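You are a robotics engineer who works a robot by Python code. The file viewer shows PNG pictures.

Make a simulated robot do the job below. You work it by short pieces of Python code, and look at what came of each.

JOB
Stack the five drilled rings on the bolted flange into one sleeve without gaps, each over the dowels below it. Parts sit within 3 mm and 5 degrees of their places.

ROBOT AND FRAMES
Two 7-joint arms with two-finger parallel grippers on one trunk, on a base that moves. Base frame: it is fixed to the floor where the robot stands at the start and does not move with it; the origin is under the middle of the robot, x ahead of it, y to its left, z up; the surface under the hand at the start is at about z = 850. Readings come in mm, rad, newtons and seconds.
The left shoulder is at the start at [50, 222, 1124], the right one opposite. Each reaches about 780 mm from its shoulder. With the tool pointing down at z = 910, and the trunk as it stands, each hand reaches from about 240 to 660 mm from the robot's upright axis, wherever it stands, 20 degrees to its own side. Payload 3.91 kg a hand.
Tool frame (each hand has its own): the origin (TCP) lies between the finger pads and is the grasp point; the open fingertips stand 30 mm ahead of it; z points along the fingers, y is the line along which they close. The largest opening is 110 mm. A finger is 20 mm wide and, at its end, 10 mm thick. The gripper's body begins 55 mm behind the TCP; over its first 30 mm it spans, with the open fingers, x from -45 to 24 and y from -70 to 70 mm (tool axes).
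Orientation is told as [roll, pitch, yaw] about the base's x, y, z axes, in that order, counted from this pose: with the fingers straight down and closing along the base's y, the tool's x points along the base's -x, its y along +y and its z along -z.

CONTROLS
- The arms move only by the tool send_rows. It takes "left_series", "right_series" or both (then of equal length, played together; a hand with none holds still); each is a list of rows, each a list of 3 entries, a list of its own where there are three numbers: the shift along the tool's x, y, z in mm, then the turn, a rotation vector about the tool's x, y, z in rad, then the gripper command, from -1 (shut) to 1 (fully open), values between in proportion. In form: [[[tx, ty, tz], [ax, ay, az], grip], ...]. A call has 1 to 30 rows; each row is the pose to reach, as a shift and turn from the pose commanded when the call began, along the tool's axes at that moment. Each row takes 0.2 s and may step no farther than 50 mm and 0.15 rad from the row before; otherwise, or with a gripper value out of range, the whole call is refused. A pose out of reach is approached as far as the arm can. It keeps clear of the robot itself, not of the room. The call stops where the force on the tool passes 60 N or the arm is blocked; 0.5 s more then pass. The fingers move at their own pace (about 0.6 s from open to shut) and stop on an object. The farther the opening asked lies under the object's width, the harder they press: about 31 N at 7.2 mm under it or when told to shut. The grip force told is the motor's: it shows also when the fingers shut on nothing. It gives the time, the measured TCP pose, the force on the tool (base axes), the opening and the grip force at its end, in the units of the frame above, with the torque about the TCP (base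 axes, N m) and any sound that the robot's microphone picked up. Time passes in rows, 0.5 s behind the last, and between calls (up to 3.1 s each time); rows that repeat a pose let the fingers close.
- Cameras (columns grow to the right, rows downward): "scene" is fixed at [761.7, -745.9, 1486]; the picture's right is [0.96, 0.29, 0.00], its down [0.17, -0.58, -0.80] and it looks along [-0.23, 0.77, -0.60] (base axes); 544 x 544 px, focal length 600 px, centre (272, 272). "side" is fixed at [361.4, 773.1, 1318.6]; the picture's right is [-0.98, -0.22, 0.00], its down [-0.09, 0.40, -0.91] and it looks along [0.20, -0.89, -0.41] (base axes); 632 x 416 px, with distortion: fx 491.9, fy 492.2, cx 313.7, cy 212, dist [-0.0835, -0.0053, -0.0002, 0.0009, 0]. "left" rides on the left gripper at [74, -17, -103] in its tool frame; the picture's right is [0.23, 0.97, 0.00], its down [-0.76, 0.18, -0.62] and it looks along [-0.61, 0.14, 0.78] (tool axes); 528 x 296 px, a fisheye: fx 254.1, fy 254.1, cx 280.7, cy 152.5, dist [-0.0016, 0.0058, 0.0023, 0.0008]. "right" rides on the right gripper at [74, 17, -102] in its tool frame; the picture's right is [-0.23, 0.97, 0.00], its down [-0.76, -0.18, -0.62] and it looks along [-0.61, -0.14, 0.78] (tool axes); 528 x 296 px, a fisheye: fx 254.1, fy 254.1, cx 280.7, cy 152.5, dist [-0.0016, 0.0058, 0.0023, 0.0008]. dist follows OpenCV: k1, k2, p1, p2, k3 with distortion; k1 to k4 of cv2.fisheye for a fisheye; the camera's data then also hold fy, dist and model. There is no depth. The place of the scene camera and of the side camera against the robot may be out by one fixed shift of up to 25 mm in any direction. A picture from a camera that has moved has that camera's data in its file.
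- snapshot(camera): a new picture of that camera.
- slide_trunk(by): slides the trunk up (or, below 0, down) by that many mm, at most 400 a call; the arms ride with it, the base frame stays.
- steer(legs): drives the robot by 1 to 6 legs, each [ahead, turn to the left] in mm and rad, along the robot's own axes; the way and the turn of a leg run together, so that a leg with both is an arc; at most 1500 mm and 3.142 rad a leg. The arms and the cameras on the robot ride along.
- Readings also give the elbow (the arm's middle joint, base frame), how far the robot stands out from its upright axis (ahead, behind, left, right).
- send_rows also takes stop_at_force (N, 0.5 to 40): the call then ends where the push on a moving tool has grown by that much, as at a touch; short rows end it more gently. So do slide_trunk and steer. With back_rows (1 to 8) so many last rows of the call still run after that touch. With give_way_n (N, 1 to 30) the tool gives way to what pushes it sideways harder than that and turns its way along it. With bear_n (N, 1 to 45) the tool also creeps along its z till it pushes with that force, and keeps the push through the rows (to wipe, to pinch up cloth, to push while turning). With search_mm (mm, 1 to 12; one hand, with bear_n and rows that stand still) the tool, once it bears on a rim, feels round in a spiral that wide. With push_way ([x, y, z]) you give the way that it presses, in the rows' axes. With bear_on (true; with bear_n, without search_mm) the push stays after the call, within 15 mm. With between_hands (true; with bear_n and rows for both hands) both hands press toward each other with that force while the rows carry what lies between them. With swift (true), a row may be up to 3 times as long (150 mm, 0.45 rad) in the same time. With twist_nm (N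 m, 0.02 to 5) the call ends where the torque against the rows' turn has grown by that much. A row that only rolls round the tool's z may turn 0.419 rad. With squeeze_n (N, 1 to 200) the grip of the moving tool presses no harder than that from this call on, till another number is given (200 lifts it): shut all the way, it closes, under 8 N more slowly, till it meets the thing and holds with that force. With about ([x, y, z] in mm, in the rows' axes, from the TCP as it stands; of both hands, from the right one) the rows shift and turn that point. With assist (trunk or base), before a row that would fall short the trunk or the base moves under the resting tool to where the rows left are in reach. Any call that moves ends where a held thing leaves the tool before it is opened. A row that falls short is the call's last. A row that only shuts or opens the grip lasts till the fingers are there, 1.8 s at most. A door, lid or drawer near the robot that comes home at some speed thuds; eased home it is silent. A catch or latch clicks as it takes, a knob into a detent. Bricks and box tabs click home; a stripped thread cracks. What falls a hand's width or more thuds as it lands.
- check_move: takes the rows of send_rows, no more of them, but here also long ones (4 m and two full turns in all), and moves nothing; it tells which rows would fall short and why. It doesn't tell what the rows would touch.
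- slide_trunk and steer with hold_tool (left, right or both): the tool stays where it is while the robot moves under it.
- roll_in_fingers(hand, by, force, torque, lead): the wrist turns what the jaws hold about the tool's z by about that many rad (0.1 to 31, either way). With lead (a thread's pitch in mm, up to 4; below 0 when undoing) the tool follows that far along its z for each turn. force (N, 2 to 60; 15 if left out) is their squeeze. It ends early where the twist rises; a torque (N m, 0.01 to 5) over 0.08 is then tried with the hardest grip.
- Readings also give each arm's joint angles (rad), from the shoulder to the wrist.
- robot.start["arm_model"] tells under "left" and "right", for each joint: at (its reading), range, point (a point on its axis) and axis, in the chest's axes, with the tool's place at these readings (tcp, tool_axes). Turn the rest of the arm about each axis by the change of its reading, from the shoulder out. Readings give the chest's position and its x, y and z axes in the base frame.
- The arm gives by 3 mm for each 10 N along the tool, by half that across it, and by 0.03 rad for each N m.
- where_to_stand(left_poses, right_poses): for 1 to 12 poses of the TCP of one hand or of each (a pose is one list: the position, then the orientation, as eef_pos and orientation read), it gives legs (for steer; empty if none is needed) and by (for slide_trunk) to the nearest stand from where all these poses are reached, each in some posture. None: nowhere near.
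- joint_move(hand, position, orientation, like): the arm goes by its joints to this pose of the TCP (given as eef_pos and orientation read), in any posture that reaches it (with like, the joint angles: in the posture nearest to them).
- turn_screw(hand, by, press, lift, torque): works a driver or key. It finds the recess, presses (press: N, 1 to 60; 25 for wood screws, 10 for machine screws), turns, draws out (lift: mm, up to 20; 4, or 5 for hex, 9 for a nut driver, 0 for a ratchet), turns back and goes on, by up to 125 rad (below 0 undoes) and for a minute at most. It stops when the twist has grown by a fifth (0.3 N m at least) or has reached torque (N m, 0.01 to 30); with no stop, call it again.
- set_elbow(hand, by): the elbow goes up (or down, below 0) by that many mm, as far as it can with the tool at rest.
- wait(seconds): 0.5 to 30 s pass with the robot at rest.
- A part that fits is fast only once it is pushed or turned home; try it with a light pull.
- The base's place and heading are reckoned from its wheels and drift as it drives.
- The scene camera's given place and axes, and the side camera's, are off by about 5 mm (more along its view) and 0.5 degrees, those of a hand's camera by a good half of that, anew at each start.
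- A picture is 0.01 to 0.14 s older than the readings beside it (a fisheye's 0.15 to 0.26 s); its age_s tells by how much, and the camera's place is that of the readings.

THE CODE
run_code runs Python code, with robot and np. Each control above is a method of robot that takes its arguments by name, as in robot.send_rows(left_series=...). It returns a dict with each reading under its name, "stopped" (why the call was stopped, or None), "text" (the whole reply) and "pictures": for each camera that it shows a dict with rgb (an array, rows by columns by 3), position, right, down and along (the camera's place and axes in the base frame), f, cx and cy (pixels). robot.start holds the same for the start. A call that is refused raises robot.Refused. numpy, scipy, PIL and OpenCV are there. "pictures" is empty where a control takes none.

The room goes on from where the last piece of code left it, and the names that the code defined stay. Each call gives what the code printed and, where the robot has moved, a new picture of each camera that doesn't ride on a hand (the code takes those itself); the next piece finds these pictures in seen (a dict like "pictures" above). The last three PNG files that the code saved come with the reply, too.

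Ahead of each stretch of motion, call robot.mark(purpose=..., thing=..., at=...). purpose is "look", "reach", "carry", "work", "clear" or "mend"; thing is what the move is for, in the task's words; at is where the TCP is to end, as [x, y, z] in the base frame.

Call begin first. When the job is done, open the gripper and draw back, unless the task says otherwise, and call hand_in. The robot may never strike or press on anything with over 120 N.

Request:
begin()

```text
The code runs in /workdir/runs/start0.
clock: 0.0
left_eef_pos: [365.7, 170.9, 1191.8]
left_orientation: [0.0, -0.002, 0.0]
left_wrist_force: [0.8, -0.5, 0.7]
left_moment: [-0.02, 0.02, 0.02]
left_gripper_width: 109.7
left_gripper_force: 0.1
left_joint angles: [2.112, 0.709, -1.379, 1.728, -1.035, 2.011, -1.958]
left_elbow: [252.0, 399.3, 1251.7]
right_eef_pos: [309.8, -145.2, 1180.7]
right_orientation: [0.002, 0.002, 0.001]
right_wrist_force: [1.0, -0.7, 0.7]
right_moment: [-0.01, 0.01, 0.01]
right_gripper_width: 110.1
right_gripper_force: 0.2
right_joint angles: [2.028, 0.691, -1.203, 1.934, -0.949, 2.011, -1.686]
right_elbow: [263.3, -398.7, 1235.6]
trunk travel left (down, up): [-366.0, 116.0]
robot x, y, heading: [0.1, 3.9, 0.002]
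stands out: [411.0, 293.0, 467.0, 465.0]
chest position: [0.9, -0.7, 1125.2]
chest axes: [[1.0, 0.0, 0.0], [0.0, 1.0, 0.0], [0.0, 0.0, 1.0]]
at 0 s; pictures: scene, side
```

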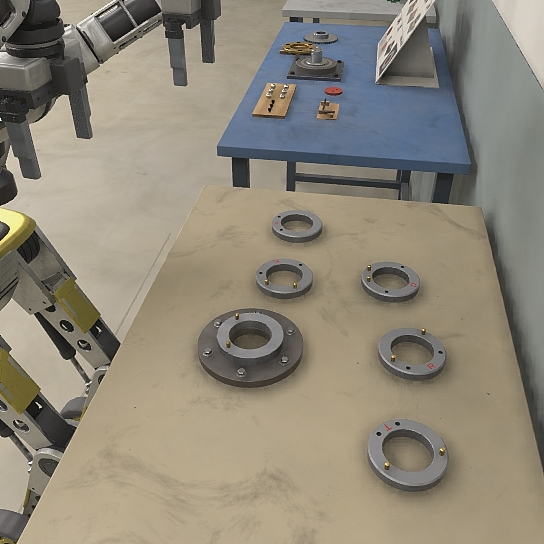

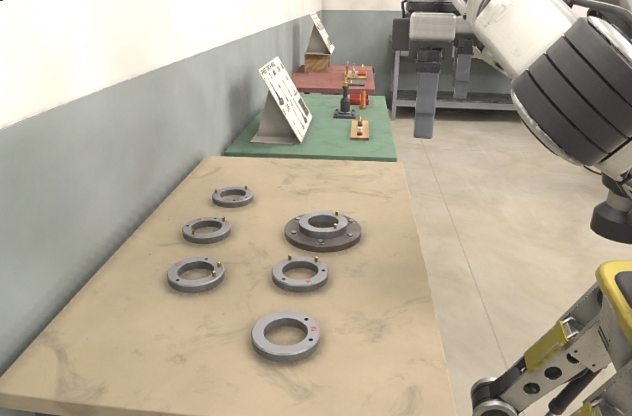

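```python
from PIL import Image
import cv2
print(robot.start.keys())
P=robot.start['pictures']
for k,v in P.items():
    print(k,{a:(b if a!='rgb' else b.shape) for a,b in v.items()})
def save(im,name,box=None,s=1):
    I=Image.fromarray(im)
    if box: I=I.crop(box)
    I=I.resize((int(I.width*s),int(I.height*s)),Image.BICUBIC); I.save(name)
save(P['scene']['rgb'],'a.png',(180,190,470,500),4)
save(P['side']['rgb'],'b.png',(150,170,380,375),5)
L=robot.snapshot(camera='left'); R=robot.snapshot(camera='right')
print(L.keys())
l=L['pictures']['left']; r=R['pictures']['right']
print({a:(b if a!='rgb' else b.shape) for a,b in l.items()})
save(np.vstack([l['rgb'],r['rgb']]),'c.png',None,2)
print(robot.start['arm_model'])
```

```text
dict_keys(['stopped', 'text', 'clock', 'left_eef_pos', 'left_orientation', 'left_wrist_force', 'left_moment', 'left_gripper_width', 'left_gripper_force', 'left_joint angles', 'left_elbow', 'right_eef_pos', 'right_orientation', 'right_wrist_force', 'right_moment', 'right_gripper_width', 'right_gripper_force', 'right_joint angles', 'right_elbow', 'trunk travel left (down, up)', 'robot x, y, heading', 'stands out', 'chest position', 'chest axes', 'pictures', 'arm_model'])
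scene {'position': array([ 761.7, -745.9, 1486. ]), 'right': array([0.9582, 0.2862, 0.    ]), 'down': array([ 0.172 , -0.576 , -0.7992]), 'along': array([-0.2287,  0.7657, -0.6011]), 'f': 600.5, 'cx': 272.0, 'cy': 272.0, 'age_s': 0.078, 'rgb': (544, 544, 3)}
right {'position': array([ 234.2, -128.9, 1283.7]), 'right': array([0.228 , 0.9737, 0.0013]), 'down': array([ 0.7626, -0.1794,  0.6215]), 'along': array([ 0.6054, -0.1408, -0.7834]), 'f': 254.1, 'cx': 280.7, 'cy': 152.5, 'fy': 254.1, 'dist': array([-0.0016,  0.0058,  0.0023,  0.0008]), 'model': 'fisheye', 'age_s': 0.18, 'rgb': (296, 528, 3)}
left {'position': array([ 292.8,  154.2, 1294.9]), 'right': array([-0.2286,  0.9735, -0.0011]), 'down': array([0.7602, 0.1792, 0.6245]), 'along': array([ 0.6081,  0.1419, -0.781 ]), 'f': 254.1, 'cx': 280.7, 'cy': 152.5, 'fy': 254.1, 'dist': array([-0.0016,  0.0058,  0.0023,  0.0008]), 'model': 'fisheye', 'age_s': 0.244, 'rgb': (296, 528, 3)}
side {'position': array([ 361.4,  773.1, 1318.6]), 'right': array([-0.9756, -0.2194,  0.    ]), 'down': array([-0.0896,  0.3985, -0.9128]), 'along': array([ 0.2002, -0.8906, -0.4084]), 'f': 491.9, 'cx': 313.7, 'cy': 212.0, 'fy': 492.2, 'dist': array([-0.0835, -0.0053, -0.0002,  0.0009,  0.    ]), 'model': 'radial', 'age_s': 0.082, 'rgb': (416, 632, 3)}
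dict_keys(['stopped', 'text', 'taken', 'pictures'])
{'position': array([ 292.8,  154.2, 1294.9]), 'right': array([-0.2286,  0.9735, -0.0011]), 'down': array([0.7602, 0.1792, 0.6245]), 'along': array([ 0.6081,  0.1419, -0.781 ]), 'f': 254.1, 'cx': 280.7, 'cy': 152.5, 'fy': 254.1, 'dist': array([-0.0016,  0.0058,  0.0023,  0.0008]), 'model': 'fisheye', 'age_s': 0.244, 'rgb': (296, 528, 3)}
{'left': {'at': [2.11132, 0.7093, -1.37846, 1.727, -1.03515, 2.00992, -1.95878], 'range': [[-1.15192, 2.96706], [-0.40143, 2.56563], [-2.56563, 2.56563], [0.03491, 2.51327], [-2.86234, 2.86234], [-2.00713, 2.00713], [-3.00197, 3.00197]], 'point': [[50.0, 157.8, 0.0], [50.0, 222.2, 0.0], [108.1, 280.4, 34.9], [252.6, 401.2, 126.1], [298.5, 334.6, 174.6], [365.7, 170.6, 258.0], [365.7, 170.6, 203.0]], 'axis': [[0.0, -1.0, 0.0], [-0.5145, 0.0, 0.8575], [-0.6507, -0.6513, -0.3905], [0.6118, -0.1451, -0.7776], [-0.343, 0.8371, -0.4261], [0.9252, 0.3795, 0.0008], [-0.0012, 0.0007, 1.0]], 'slides': [False, False, False, False, False, False, False], 'tcp': [365.9, 170.5, 68.0], 'tool_axes': [[-1.0, -0.0012, -0.0012], [-0.0012, 1.0, -0.0007], [0.0012, -0.0007, -1.0]]}, 'right': {'at': [2.02772, 0.69098, -1.20306, 1.934, -0.94928, 2.00992, -1.68616], 'range': [[-1.15192, 2.96706], [-0.40143, 2.56563], [-2.56563, 2.56563], [0.03491, 2.51327], [-2.86234, 2.86234], [-2.00713, 2.00713], [-3.00197, 3.00197]], 'point': [[50.0, -157.8, 0.0], [50.0, -222.2, 0.0], [111.7, -279.1, 30.4], [263.3, -397.5, 112.9], [288.6, -321.5, 162.7], [309.1, -145.5, 246.1], [309.0, -145.5, 191.1]], 'axis': [[0.0, -1.0, 0.0], [0.4412, 0.0, -0.8974], [0.6915, -0.6374, 0.34], [-0.6174, -0.277, 0.7363], [0.1049, 0.8986, 0.4261], [-0.9933, 0.1154, 0.0013], [-0.0011, 0.0011, -1.0]], 'slides': [False, False, False, False, False,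 False, False], 'tcp': [308.9, -145.3, 56.1], 'tool_axes': [[-1.0, 0.0003, 0.0011], [0.0003, 1.0, 0.0011], [-0.0011, 0.0011, -1.0]]}}
at 0 s; pictures: a.png, b.png, c.png
```

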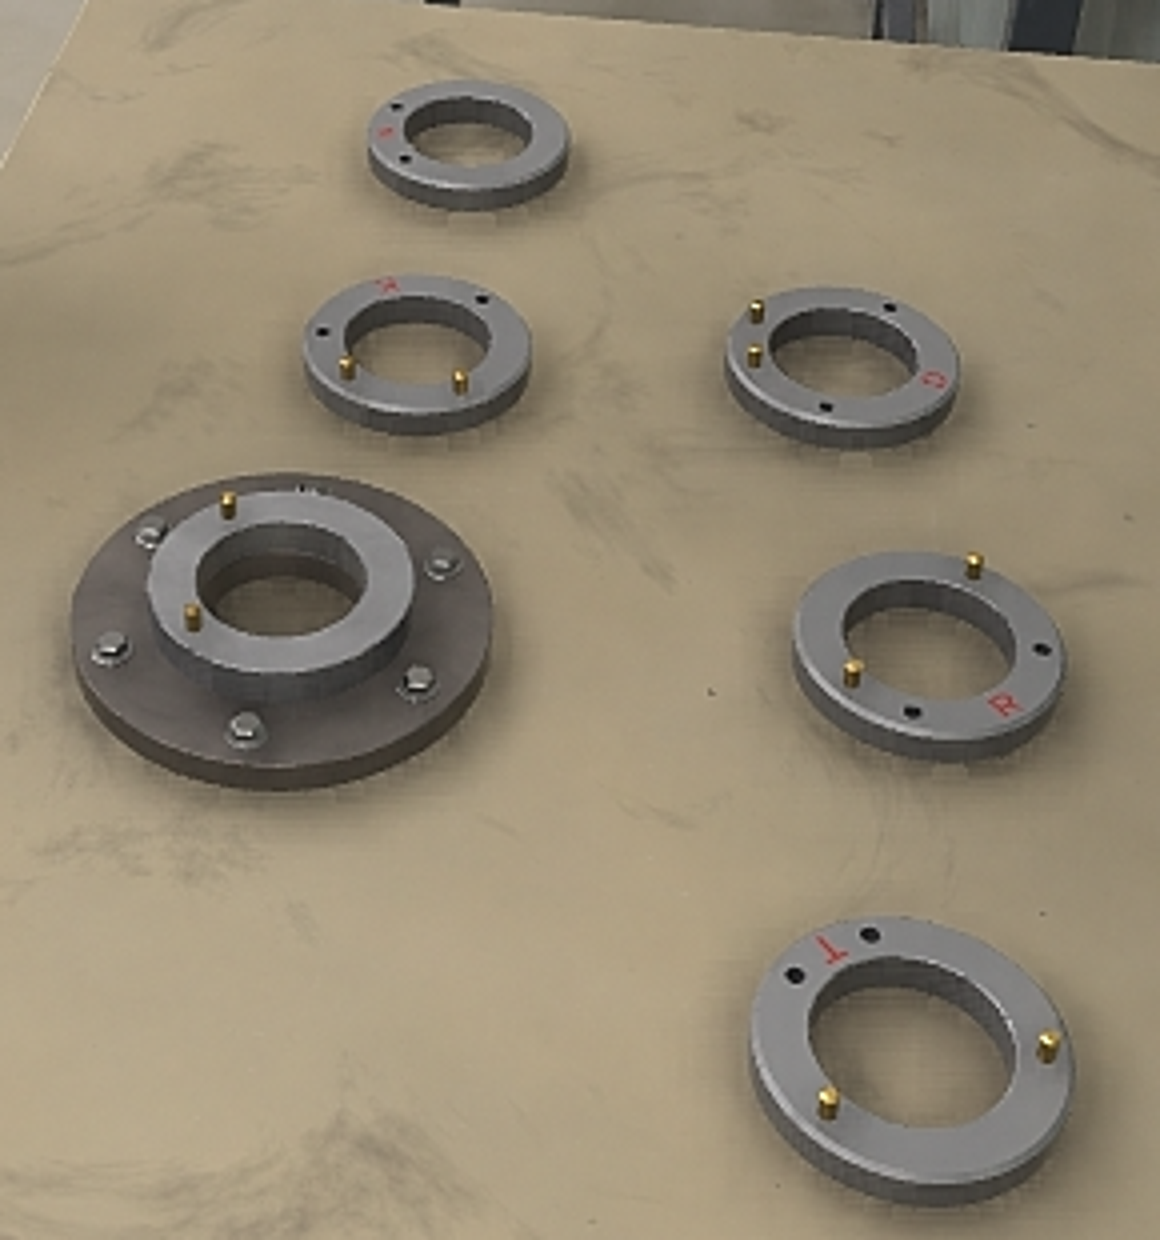

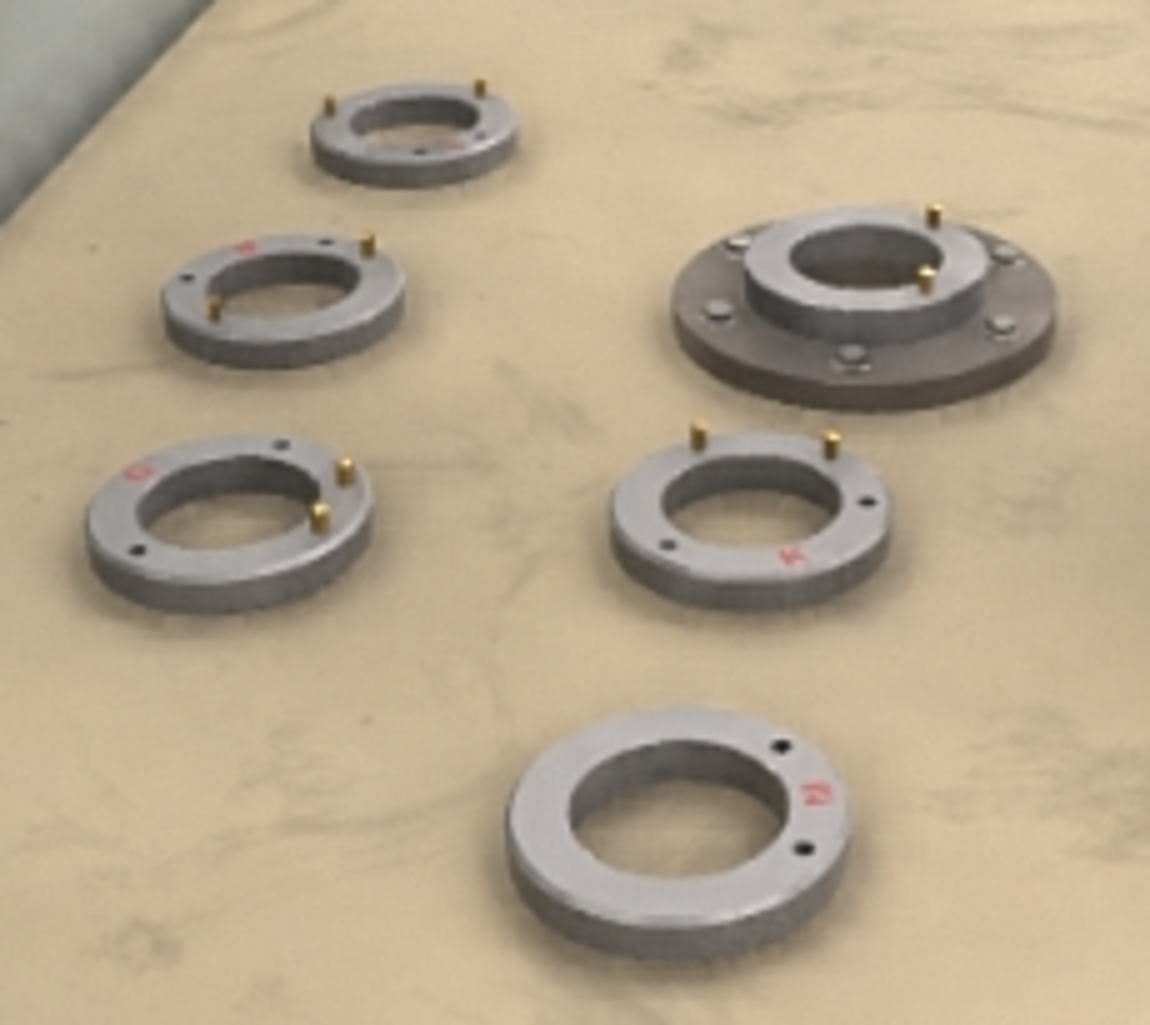

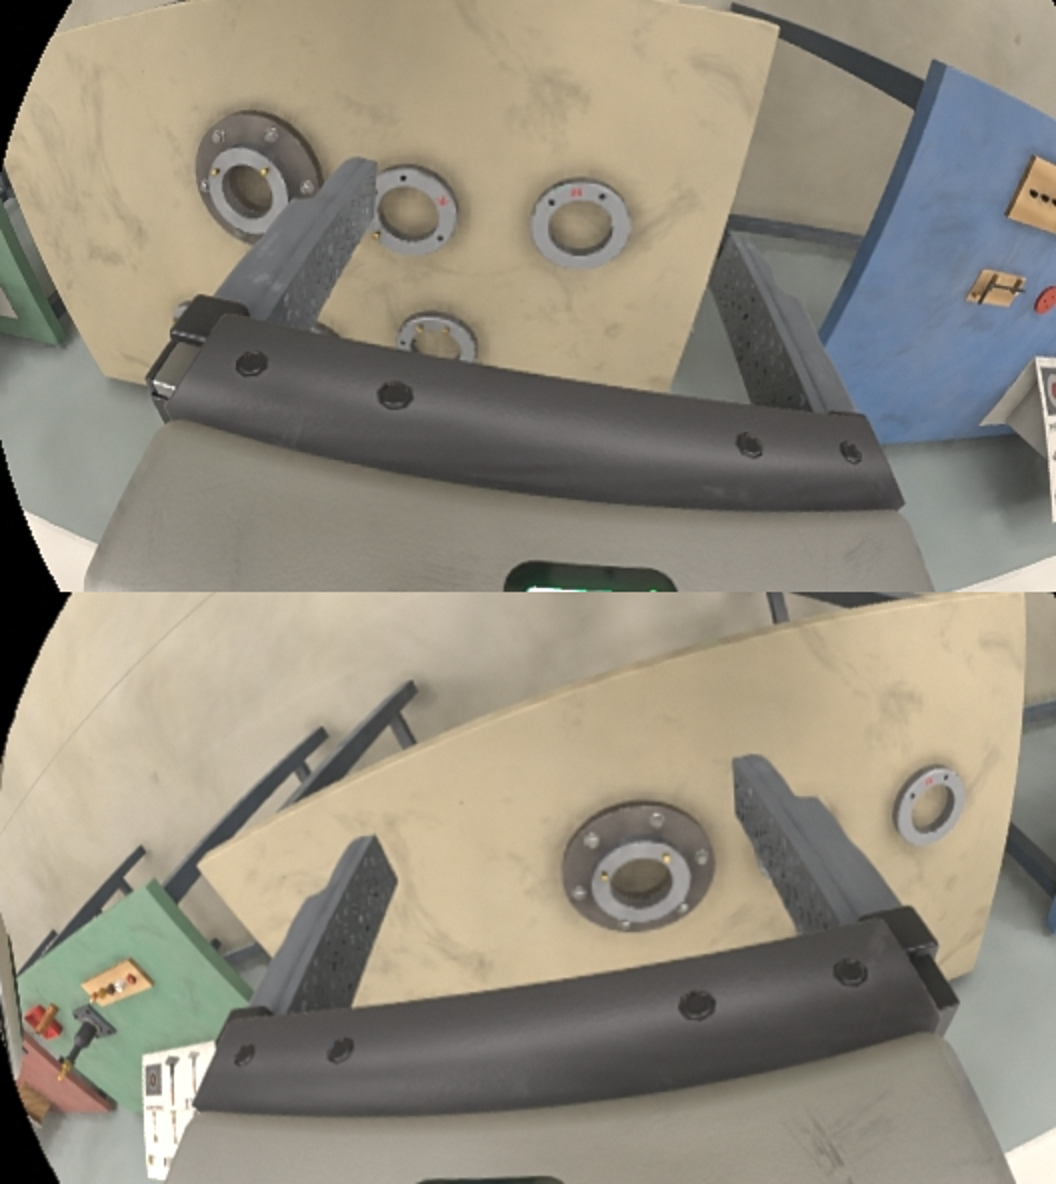

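```python
import scipy
from scipy.optimize import least_squares
from scipy.spatial.transform import Rotation as Rot
def Rm(c):
    M=np.array([c['right'],c['down'],c['along']],float)
    u,s,vt=np.linalg.svd(M); return u@vt
def proj(c,X):
    X=np.atleast_2d(np.array(X,float)); Q=(X-c['position'])@Rm(c).T
    fx=c['f']; fy=c.get('fy',fx); m=c.get('model')
    if m=='fisheye':
        r=np.hypot(Q[:,0],Q[:,1]); th=np.arctan2(r,Q[:,2]); k=c['dist']
        td=th*(1+k[0]*th**2+k[1]*th**4+k[2]*th**6+k[3]*th**8)
        x=Q[:,0]/np.maximum(r,1e-9)*td; y=Q[:,1]/np.maximum(r,1e-9)*td
    else:
        x=Q[:,0]/Q[:,2]; y=Q[:,1]/Q[:,2]
        if m=='radial':
            k1,k2,p1,p2,k3=c['dist']; r2=x*x+y*y; g=1+k1*r2+k2*r2**2+k3*r2**3
            x,y=x*g+2*p1*x*y+p2*(r2+2*x*x), y*g+p1*(r2+2*y*y)+2*p2*x*y
    return np.c_[fx*x+c['cx'],fy*y+c['cy']]
def ray(c,uv):
    uv=np.atleast_2d(np.array(uv,float)); fx=c['f']; fy=c.get('fy',fx); m=c.get('model')
    x=(uv[:,0]-c['cx'])/fx; y=(uv[:,1]-c['cy'])/fy
    if m=='fisheye':
        td=np.hypot(x,y); th=td.copy(); k=c['dist']
        for i in range(20): th=td/(1+k[0]*th**2+k[1]*th**4+k[2]*th**6+k[3]*th**8)
        d=np.c_[x/np.maximum(td,1e-9)*np.sin(th),y/np.maximum(td,1e-9)*np.sin(th),np.cos(th)]
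    else:
        if m=='radial':
            p=cv2.undistortPoints(np.c_[x,y].reshape(-1,1,2),np.eye(3),np.array(c['dist'])).reshape(-1,2); x,y=p.T
        d=np.c_[x,y,np.ones_like(x)]; d/=np.linalg.norm(d,axis=1)[:,None]
    return d@Rm(c)
def onz(c,uv,z):
    d=ray(c,uv); t=(z-c['position'][2])/d[:,2]; return c['position']+d*t[:,None]
def tri(obs):
    A=np.zeros((3,3));b=np.zeros(3)
    for c,uv in obs:
        d=ray(c,uv)[0]; M=np.eye(3)-np.outer(d,d); A+=M; b+=M@c['position']
    X=np.linalg.solve(A,b)
    return X,[np.round(proj(c,X)[0]-uv,1) for c,uv in obs]
def avg(cam,n=6):
    ims=[]
    for i in range(n):
        c=robot.snapshot(camera=cam)['pictures'][cam]; ims.append(c['rgb'].astype(float))
    c=dict(c); c['sd']=np.std(ims,0).mean(); c['rgb']=np.clip(np.mean(ims,0)+.5,0,255).astype(np.uint8); return c
C0={k:avg(k,4) for k in ['scene','side','left','right']}
print({k:c['sd'] for k,c in C0.items()})
np.set_printoptions(suppress=True,precision=2,linewidth=160)
# pixel-centre coordinates = index (0-based)
def sa(x,y): return np.array([180+x/4-.5,190+y/4-.5])
def sb(x,y): return np.array([150+x/5-.5,170+y/5-.5])
H={'N1':((396,107),(803,849)),'N2':((405,159),(781,746)),'K1':((323,332),(867,501)),'K2':((482,299),(667,545)),
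'G1':((826,407),(281,444)),'G2':((890,307),(137,551)),'R1':((912,711),(326,242)),'R2':((1042,650),(188,278)),'T1':((794,975),(481,136)),'T2':((869,935),(419,151))}
for k,(a,b) in H.items():
    print(k,tri([(C0['scene'],sa(*a)),(C0['side'],sb(*b))]))
save(C0['left']['rgb'],'a.png',(80,40,330,190),5)
save(C0['right']['rgb'],'b.png',(270,70,500,180),5)
```

```text
{'scene': np.float64(0.6030878804790715), 'side': np.float64(0.6647948864051313), 'left': np.float64(5.181690466435251), 'right': np.float64(3.288100352773726)}
N1 (array([488.25, 222.14, 865.99]), [array([1.2, 0.1]), array([ 1.6, -0.1])])
N2 (array([505.63, 177.08, 866.89]), [array([1.2, 0. ]), array([ 1.5, -0.1])])
K1 (array([509.57,  33.14, 869.02]), [array([0.8, 0.1]), array([ 0.8, -0.1])])
K2 (array([569.63,  76.74, 868.71]), [array([ 1.5, -0. ]), array([1.5, 0. ])])
G1 (array([725.2 ,  44.82, 870.12]), [array([ 2.7, -0.7]), array([2.4, 0.6])])
G2 (array([742.64, 124.49, 869.1 ]), [array([ 3.1, -0.9]), array([3.1, 0.9])])
R1 (array([ 777.97, -120.6 ,  872.46]), [array([ 2.9, -0.6]), array([1.9, 0.5])])
R2 (array([820.31, -74.63, 871.58]), [array([ 3.4, -1. ]), array([2.3, 0.7])])
T1 (array([ 754.25, -248.04,  873.67]), [array([ 2.2, -0.3]), array([1.2, 0.2])])
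T2 (array([ 775.65, -224.64,  873.19]), [array([ 3. , -0.5]), array([1.6, 0.3])])
at 0 s; pictures: a.png, b.png
```

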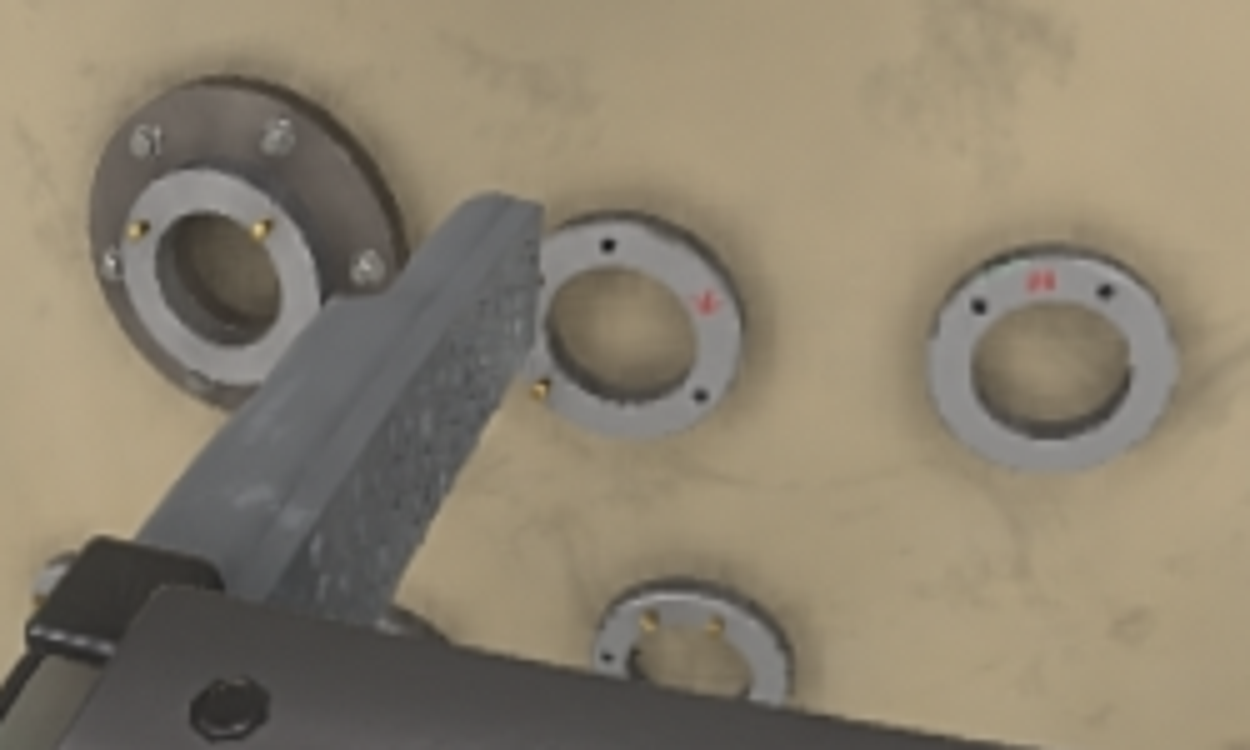

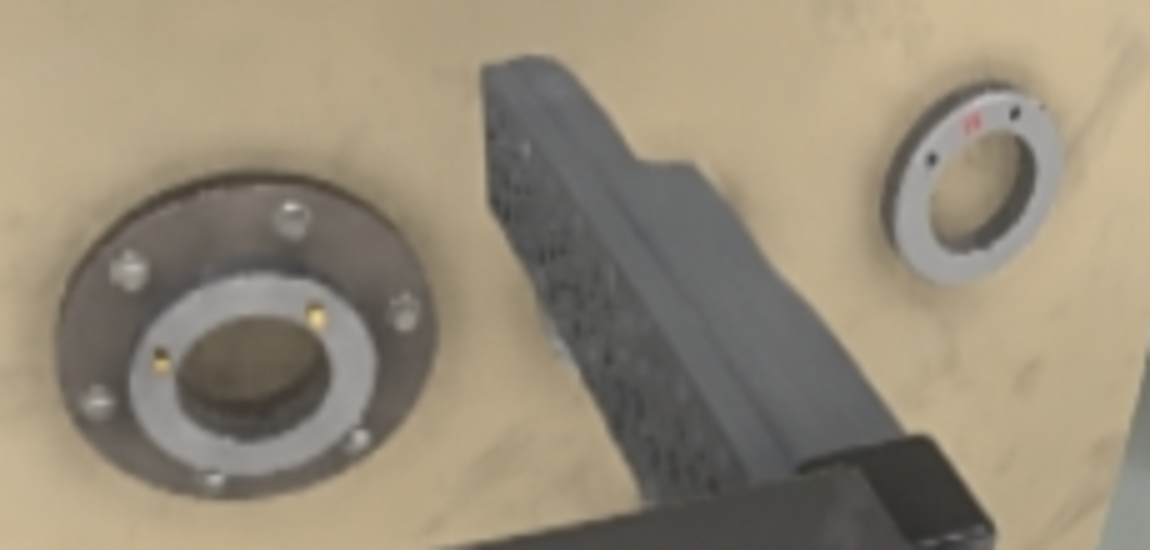

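```python
def sl(x,y): return np.array([80+x/5-.5,40+y/5-.5])
def sr(x,y): return np.array([270+x/5-.5,70+y/5-.5])
for k,a,b in [('N1',(1105,291),(1014,113)),('N2',(978,306),(931,159)),('F1',(261,231),(316,316)),('F2',(137,231),(161,361))]:
    print(k,tri([(C0['left'],sl(*a)),(C0['right'],sr(*b))]))
print(tri([(C0['scene'],sa(229,499)),(C0['side'],sb(926,273))]),tri([(C0['scene'],sa(192,610)),(C0['side'],sb(934,209))]))
def rect(c,ctr,z,half=60,s=4):
    n=int(2*half*s); g=(np.arange(n)+.5)/s-half
    # picture: up = +x, left = +y
    X=ctr[0]-g[:,None]+0*g[None,:]; Y=ctr[1]-g[None,:]+0*g[:,None]
    uv=proj(c,np.c_[X.ravel(),Y.ravel(),np.full(n*n,z)]).reshape(n,n,2).astype(np.float32)
    return cv2.remap(c['rgb'],uv[...,0],uv[...,1],cv2.INTER_CUBIC)
cs={'N':sa(469,135),'K':sa(417,343),'G':sa(843,357),'R':sa(929,645),'T':sa(912,1047),'F':sa(281,581)}
ims=[];ims2=[]
for k,uv in cs.items():
    z=869 if k!='F' else 885
    p=onz(C0['scene'],uv,z)[0]; print(k,p)
    ims.append(rect(C0['scene'],p,z,60,3)); ims2.append(rect(C0['side'],p,z,60,3))
save(np.vstack([np.hstack(ims[:3]),np.hstack(ims[3:])]),'a.png')
save(np.vstack([np.hstack(ims2[:3]),np.hstack(ims2[3:])]),'b.png')
```

```text
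N1 (array([491.32, 238.67, 863.62]), [array([ 0. , -0.1]), array([-0. ,  0.1])])
N2 (array([508.51, 193.62, 863.72]), [array([ 0.1, -0.2]), array([-0. ,  0.1])])
F1 (array([519.88, -92.07, 881.21]), [array([-0.1,  0.3]), array([ 0. , -0.3])])
F2 (array([ 527.4 , -154.78,  881.32]), [array([-0.1,  0.3]), array([ 0. , -0.4])])
(array([ 515.72, -106.63,  892.83]), [array([0.2, 0. ]), array([ 0.1, -0. ])]) (array([ 523.44, -167.88,  893.61]), [array([0.3, 0. ]), array([ 0.2, -0. ])])
N [527.91 202.53 869.  ]
K [548.68  36.98 869.  ]
G [723.17  78.94 869.  ]
R [776.41 -84.43 869.  ]
T [ 790.24 -262.11  869.  ]
F [ 545.54 -135.84  885.  ]
at 0 s; pictures: a.png, b.png
```

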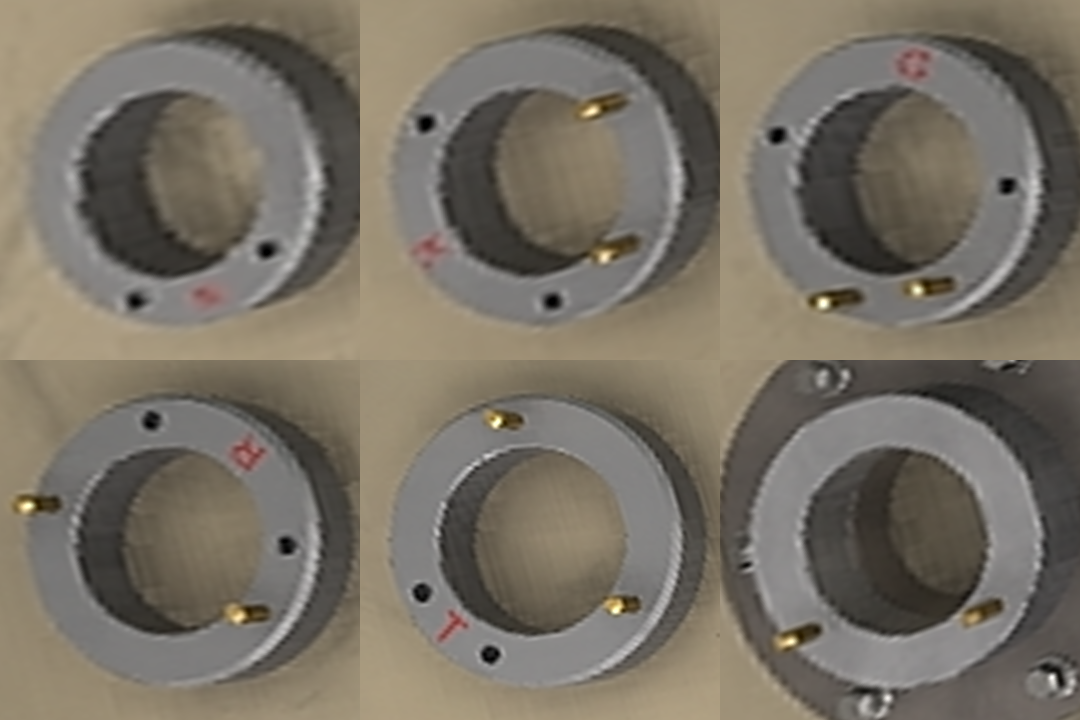

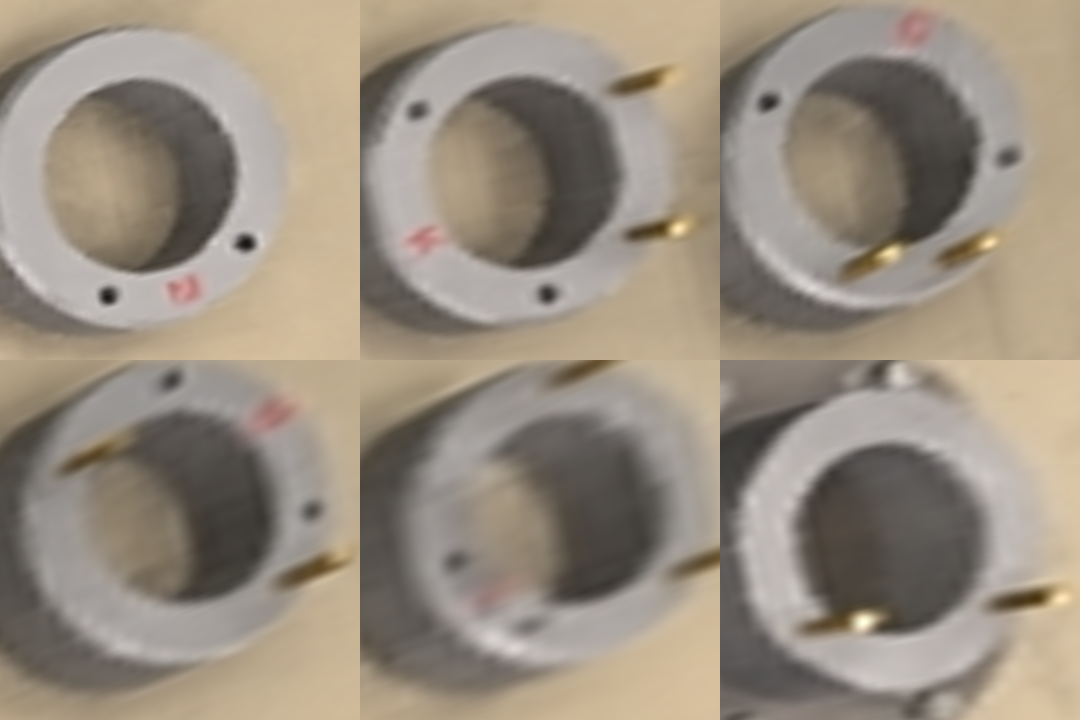

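```python
print(onz(C0['scene'],[(205,186),(20,540),(483,207),(543,455)],853))
print(onz(C0['side'],[(405,162),(452,414),(207,156),(0,378)],853))
print(onz(C0['right'],[(100,134),(300,42),(512,2),(485,190)],848))
print(onz(C0['left'],[(388,13),(335,193),(3,80),(52,188)],848))
pos={'N':(531,219),'K':(552,53),'G':(726,95),'R':(779,-68),'T':(793,-246),'F':(549,-120)}
for ks in ['FRT','FRTGK','FRTGKN']:
    r=robot.where_to_stand(right_poses=[[*pos[k],882,0,0,0] for k in ks]+[[*pos['F'],1020,0,0,0]]); print(ks,r['text'])
r=robot.where_to_stand(right_poses=[[*pos[k],882,0,0,0] for k in 'FRT'],left_poses=[[*pos[k],882,0,0,0] for k in 'FGKN']); print(r['text'])
save(C0['side']['rgb'],'a.png',(330,0,632,416),3)
save(C0['scene']['rgb'],'b.png',(0,0,272,544),2.2)
```

```text
[[ 293.12  315.85  853.  ]
 [ 395.53 -489.08  853.  ]
 [ 871.6   396.36  853.  ]
 [ 953.64 -206.81  853.  ]]
[[ 402.3  -661.9   853.  ]
 [ 292.28  310.41  853.  ]
 [1009.73 -587.34  853.  ]
 [ 885.29  391.26  853.  ]]
[[ 411.45 -629.5   848.  ]
 [ 343.42 -119.99  848.  ]
 [ 293.16  349.92  848.  ]
 [ 884.79  424.56  848.  ]]
[[ 290.28  347.72  848.  ]
 [ 741.62  407.03  848.  ]
 [ 563.91 -605.39  848.  ]
 [1004.06 -561.64  848.  ]]
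FRT legs: [[0.0, -0.321], [237.2, 0.0], [0.0, 0.845]]
by: -200.0
FRTGK legs: [[150.0, 0.0], [0.0, 0.524]]
by: 0.0
FRTGKN legs: [[150.0, 0.0], [0.0, 0.524]]
by: 0.0
legs: None
by: None
at 0 s; pictures: scene, side, a.png, b.png
```

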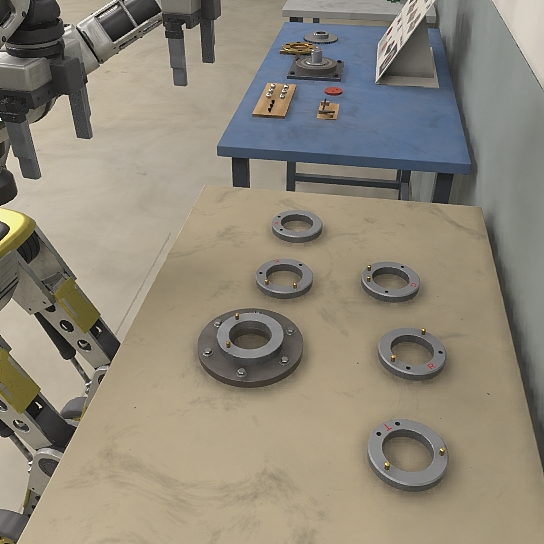

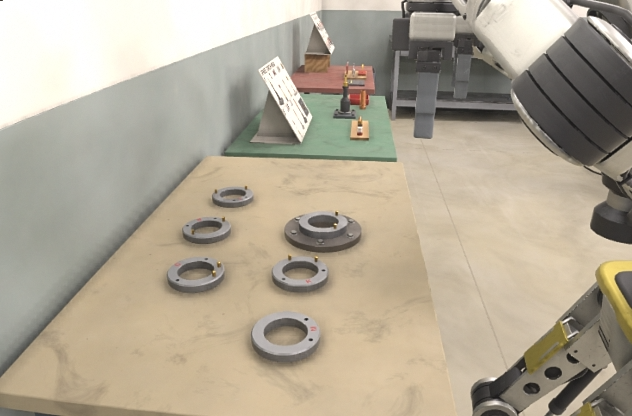

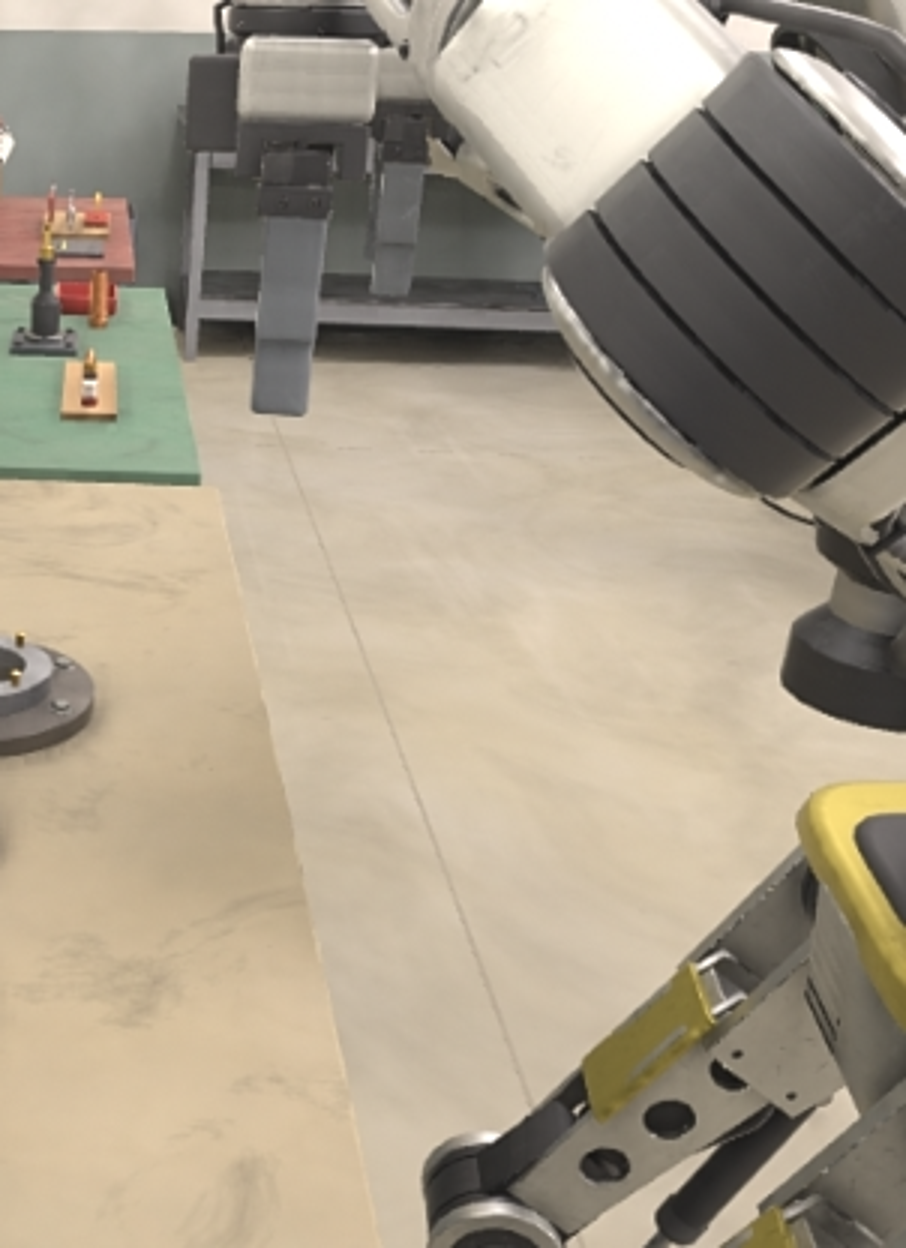

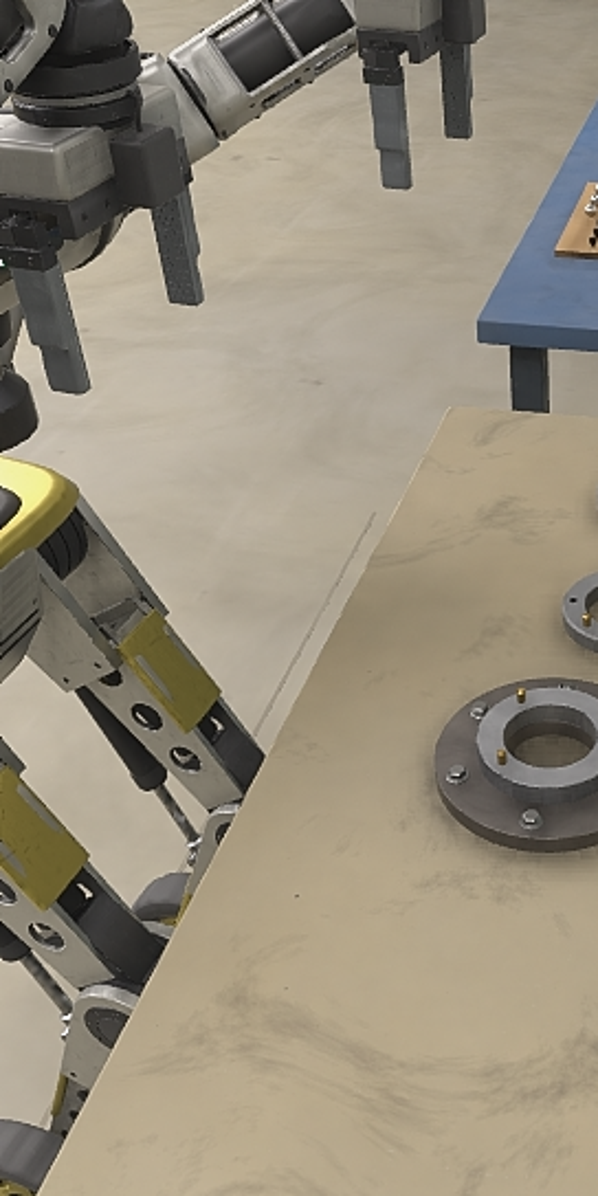

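```python
def ony(c,uv,y):
    d=ray(c,uv); t=(y-c['position'][1])/d[:,1]; return c['position']+d*t[:,None]
for y in (-130,-60,0,60,130):
    print(y,ony(C0['side'],[(597,272),(560,323),(472,392)],y).ravel(), ony(C0['scene'],[(35,225),(75,280),(120,345)],y).ravel())
AM=robot.start['arm_model']['right']
def fk(q):
    R=np.eye(3); t=np.zeros(3); pts=[]
    for i in range(7):
        a=np.array(AM['axis'][i]); a=a/np.linalg.norm(a); p=np.array(AM['point'][i])
        pts.append(R@p+t)
        Ri=Rot.from_rotvec(a*(q[i]-AM['at'][i])).as_matrix()
        t=t+R@(p-Ri@p); R=R@Ri
    return R@np.array(AM['tcp'])+t, R@np.array(AM['tool_axes']).T, pts
T0=np.diag([-1.,1,-1])
def Rtool(o): return Rot.from_euler('xyz',o).as_matrix()@T0
lo,hi=np.array(AM['range']).T
def ik(p,yaw,base,q0,cz=1125):
    Rb=Rot.from_euler('z',base[2]).as_matrix()
    pl=Rb.T@(np.array(p,float)-[base[0],base[1],cz]); Rl=Rb.T@Rtool([0,0,yaw])
    def f(q):
        t,R,_=fk(q); return np.r_[t-pl,300*Rot.from_matrix(R@Rl.T).as_rotvec(),2*(q-q0)]
    s=least_squares(f,np.clip(q0,lo+.02,hi-.02),bounds=(lo,hi)); return s.x,np.linalg.norm(s.fun[:6]),Rb@fk(s.x)[2][3]+[base[0],base[1],cz]
D=np.pi/180
seq=[('R',882,15),('F',900,-117),('G',882,-102),('F',916,-70),('T',882,-134),('F',932,-54),('K',882,36),('F',948,-67),('N',882,-71),('F',964,-99),('F',1060,-99)]
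for L_,th in [(150,.45),(150,.52)]:
    base=(L_*np.sin(th)/th,L_*(1-np.cos(th))/th,th); q=np.array(AM['at']); print(base)
    for k,z,yw in seq:
        q,e,el=ik([*pos[k],z],yw*D,base,q); print(k,yw,q,round(e,1),el)
```

```text
-130 [  -1.69 -130.    831.78   42.27 -130.    704.1   190.99 -130.    487.1 ] [ 214.22 -130.   1010.7   260.25 -130.    918.71  316.69 -130.    796.  ]
-60 [ 26.45 -60.   869.51  67.01 -60.   751.73 204.2  -60.   551.55] [152.   -60.   956.68 203.25 -60.   854.24 266.12 -60.   717.58]
0 [ 50.58   0.   901.85  88.21   0.   792.55 215.52   0.   606.8 ] [ 98.67   0.   910.37 154.4    0.   798.97 222.77   0.   650.36]
60 [ 74.7   60.   934.2  109.41  60.   833.38 226.84  60.   662.04] [ 45.33  60.   864.07 105.55  60.   743.71 179.41  60.   583.15]
130 [102.84 130.   971.93 134.15 130.   881.01 240.05 130.   726.49] [-16.89 130.   810.05  48.56 130.   679.23 128.84 130.   504.72]
(np.float64(144.9885113704101), np.float64(33.18429921577437), 0.45)
R 15 [ 1.5   0.9  -1.63  1.23 -1.57  1.44 -2.62] 0.0 [ 563.1  -256.06 1109.14]
F -117 [ 1.49  1.49 -1.63  2.34 -1.67  1.47  0.21] 0.1 [ 455.15 -391.24 1120.09]
G -102 [ 1.48  0.55 -1.6   1.22 -1.62  1.48 -0.24] 0.1 [ 583.77 -154.58 1100.33]
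F -70 [ 1.5   1.49 -1.58  2.34 -1.63  1.52 -0.62] 0.0 [ 454.01 -392.04 1121.89]
T -134 [ 1.44  1.19 -1.57  1.11 -1.56  1.44 -0.43] 0.0 [ 519.51 -330.83 1108.5 ]
F -54 [ 1.51  1.49 -1.52  2.35 -1.58  1.57 -0.9 ] 0.0 [ 453.54 -392.37 1123.38]
K 36 [ 1.46  0.82 -1.63  2.06 -1.7   1.49 -2.07] 0.0 [ 570.29 -233.83 1099.28]
F -67 [ 1.57  1.49 -1.52  2.35 -1.53  1.61 -0.67] 0.0 [ 453.78 -392.21 1126.19]
N -71 [ 1.45  0.25 -1.59  1.57 -1.69  1.52 -0.12] 0.0 [ 572.07  -66.17 1089.27]
F -99 [ 1.58  1.49 -1.46  2.34 -1.49  1.66 -0.11] 0.0 [ 454.83 -391.49 1127.69]
F -99 [ 1.79  1.4  -1.3   2.24 -1.23  1.92 -0.06] 0.0 [ 472.37 -377.7  1145.09]
(np.float64(143.33080899338557), np.float64(38.129082785293306), 0.52)
R 15 [ 1.49  1.03 -1.63  1.31 -1.58  1.44 -2.6 ] 0.0 [ 565.76 -258.73 1110.73]
F -117 [ 1.49  1.63 -1.65  2.38 -1.68  1.46  0.18] 0.1 [ 446.84 -387.84 1123.36]
G -102 [ 1.48  0.68 -1.61  1.32 -1.61  1.47 -0.2 ] 0.1 [ 593.14 -159.36 1103.09]
F -70 [ 1.5   1.64 -1.58  2.39 -1.63  1.51 -0.65] 0.0 [ 445.38 -388.69 1124.75]
T -134 [ 1.44  1.31 -1.59  1.16 -1.54  1.43 -0.44] 0.0 [ 519.34 -328.45 1112.42]
F -54 [ 1.5   1.64 -1.52  2.39 -1.58  1.56 -0.93] 0.0 [ 444.69 -389.08 1126.17]
K 36 [ 1.45  0.94 -1.62  2.13 -1.71  1.48 -2.05] 0.0 [ 575.82 -233.31 1100.48]
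F -67 [ 1.56  1.64 -1.5   2.39 -1.53  1.61 -0.7 ] 0.0 [ 444.9  -388.96 1126.37]
N -71 [ 1.44  0.36 -1.58  1.67 -1.7   1.53 -0.07] 0.0 [ 585.59  -64.   1087.26]
F -99 [ 1.57  1.63 -1.45  2.38 -1.48  1.66 -0.14] 0.0 [ 446.09 -388.27 1127.45]
F -99 [ 1.78  1.53 -1.26  2.28 -1.21  1.95 -0.08] 0.0 [ 469.06 -373.3  1137.13]
at 0 s; pictures: none, as the robot has not moved
```

```python
robot.mark(purpose='reach',thing='drilled ring R',at=[487,53,1181])
r=robot.steer(legs=[[150,0.48]])
print(r['text'])
st=r
C1={k:avg(k,4) for k in ['scene','side','left','right']}
save(np.vstack([C1['left']['rgb'],C1['right']['rgb']]),'c.png',None,2)
```

```text
clock: 1.9
left_eef_pos: [388.1, 355.1, 1192.4]
left_orientation: [-0.001, -0.003, 0.483]
left_wrist_force: [0.1, -0.2, 0.4]
left_moment: [0.0, 0.01, 0.03]
left_gripper_width: 109.7
left_gripper_force: 0.1
left_joint angles: [2.112, 0.709, -1.377, 1.726, -1.033, 2.011, -1.957]
left_elbow: [180.7, 506.9, 1252.6]
right_eef_pos: [483.4, 49.2, 1181.6]
right_orientation: [0.002, 0.0, 0.481]
right_wrist_force: [-0.1, 0.0, 0.0]
right_moment: [0.01, 0.0, 0.01]
right_gripper_width: 110.1
right_gripper_force: 0.1
right_joint angles: [2.026, 0.691, -1.203, 1.936, -0.949, 2.009, -1.684]
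right_elbow: [561.7, -193.7, 1237.2]
trunk travel left (down, up): [-367.0, 116.0]
robot x, y, heading: [140.5, 36.0, 0.486]
stands out: [410.0, 293.0, 467.0, 465.0]
chest position: [143.5, 34.6, 1125.2]
chest axes: [[0.8857, 0.4642, 0.0003], [-0.4642, 0.8857, 0.0004], [-0.0001, -0.0005, 1.0]]
at 2 s; pictures: scene, side, c.png
```

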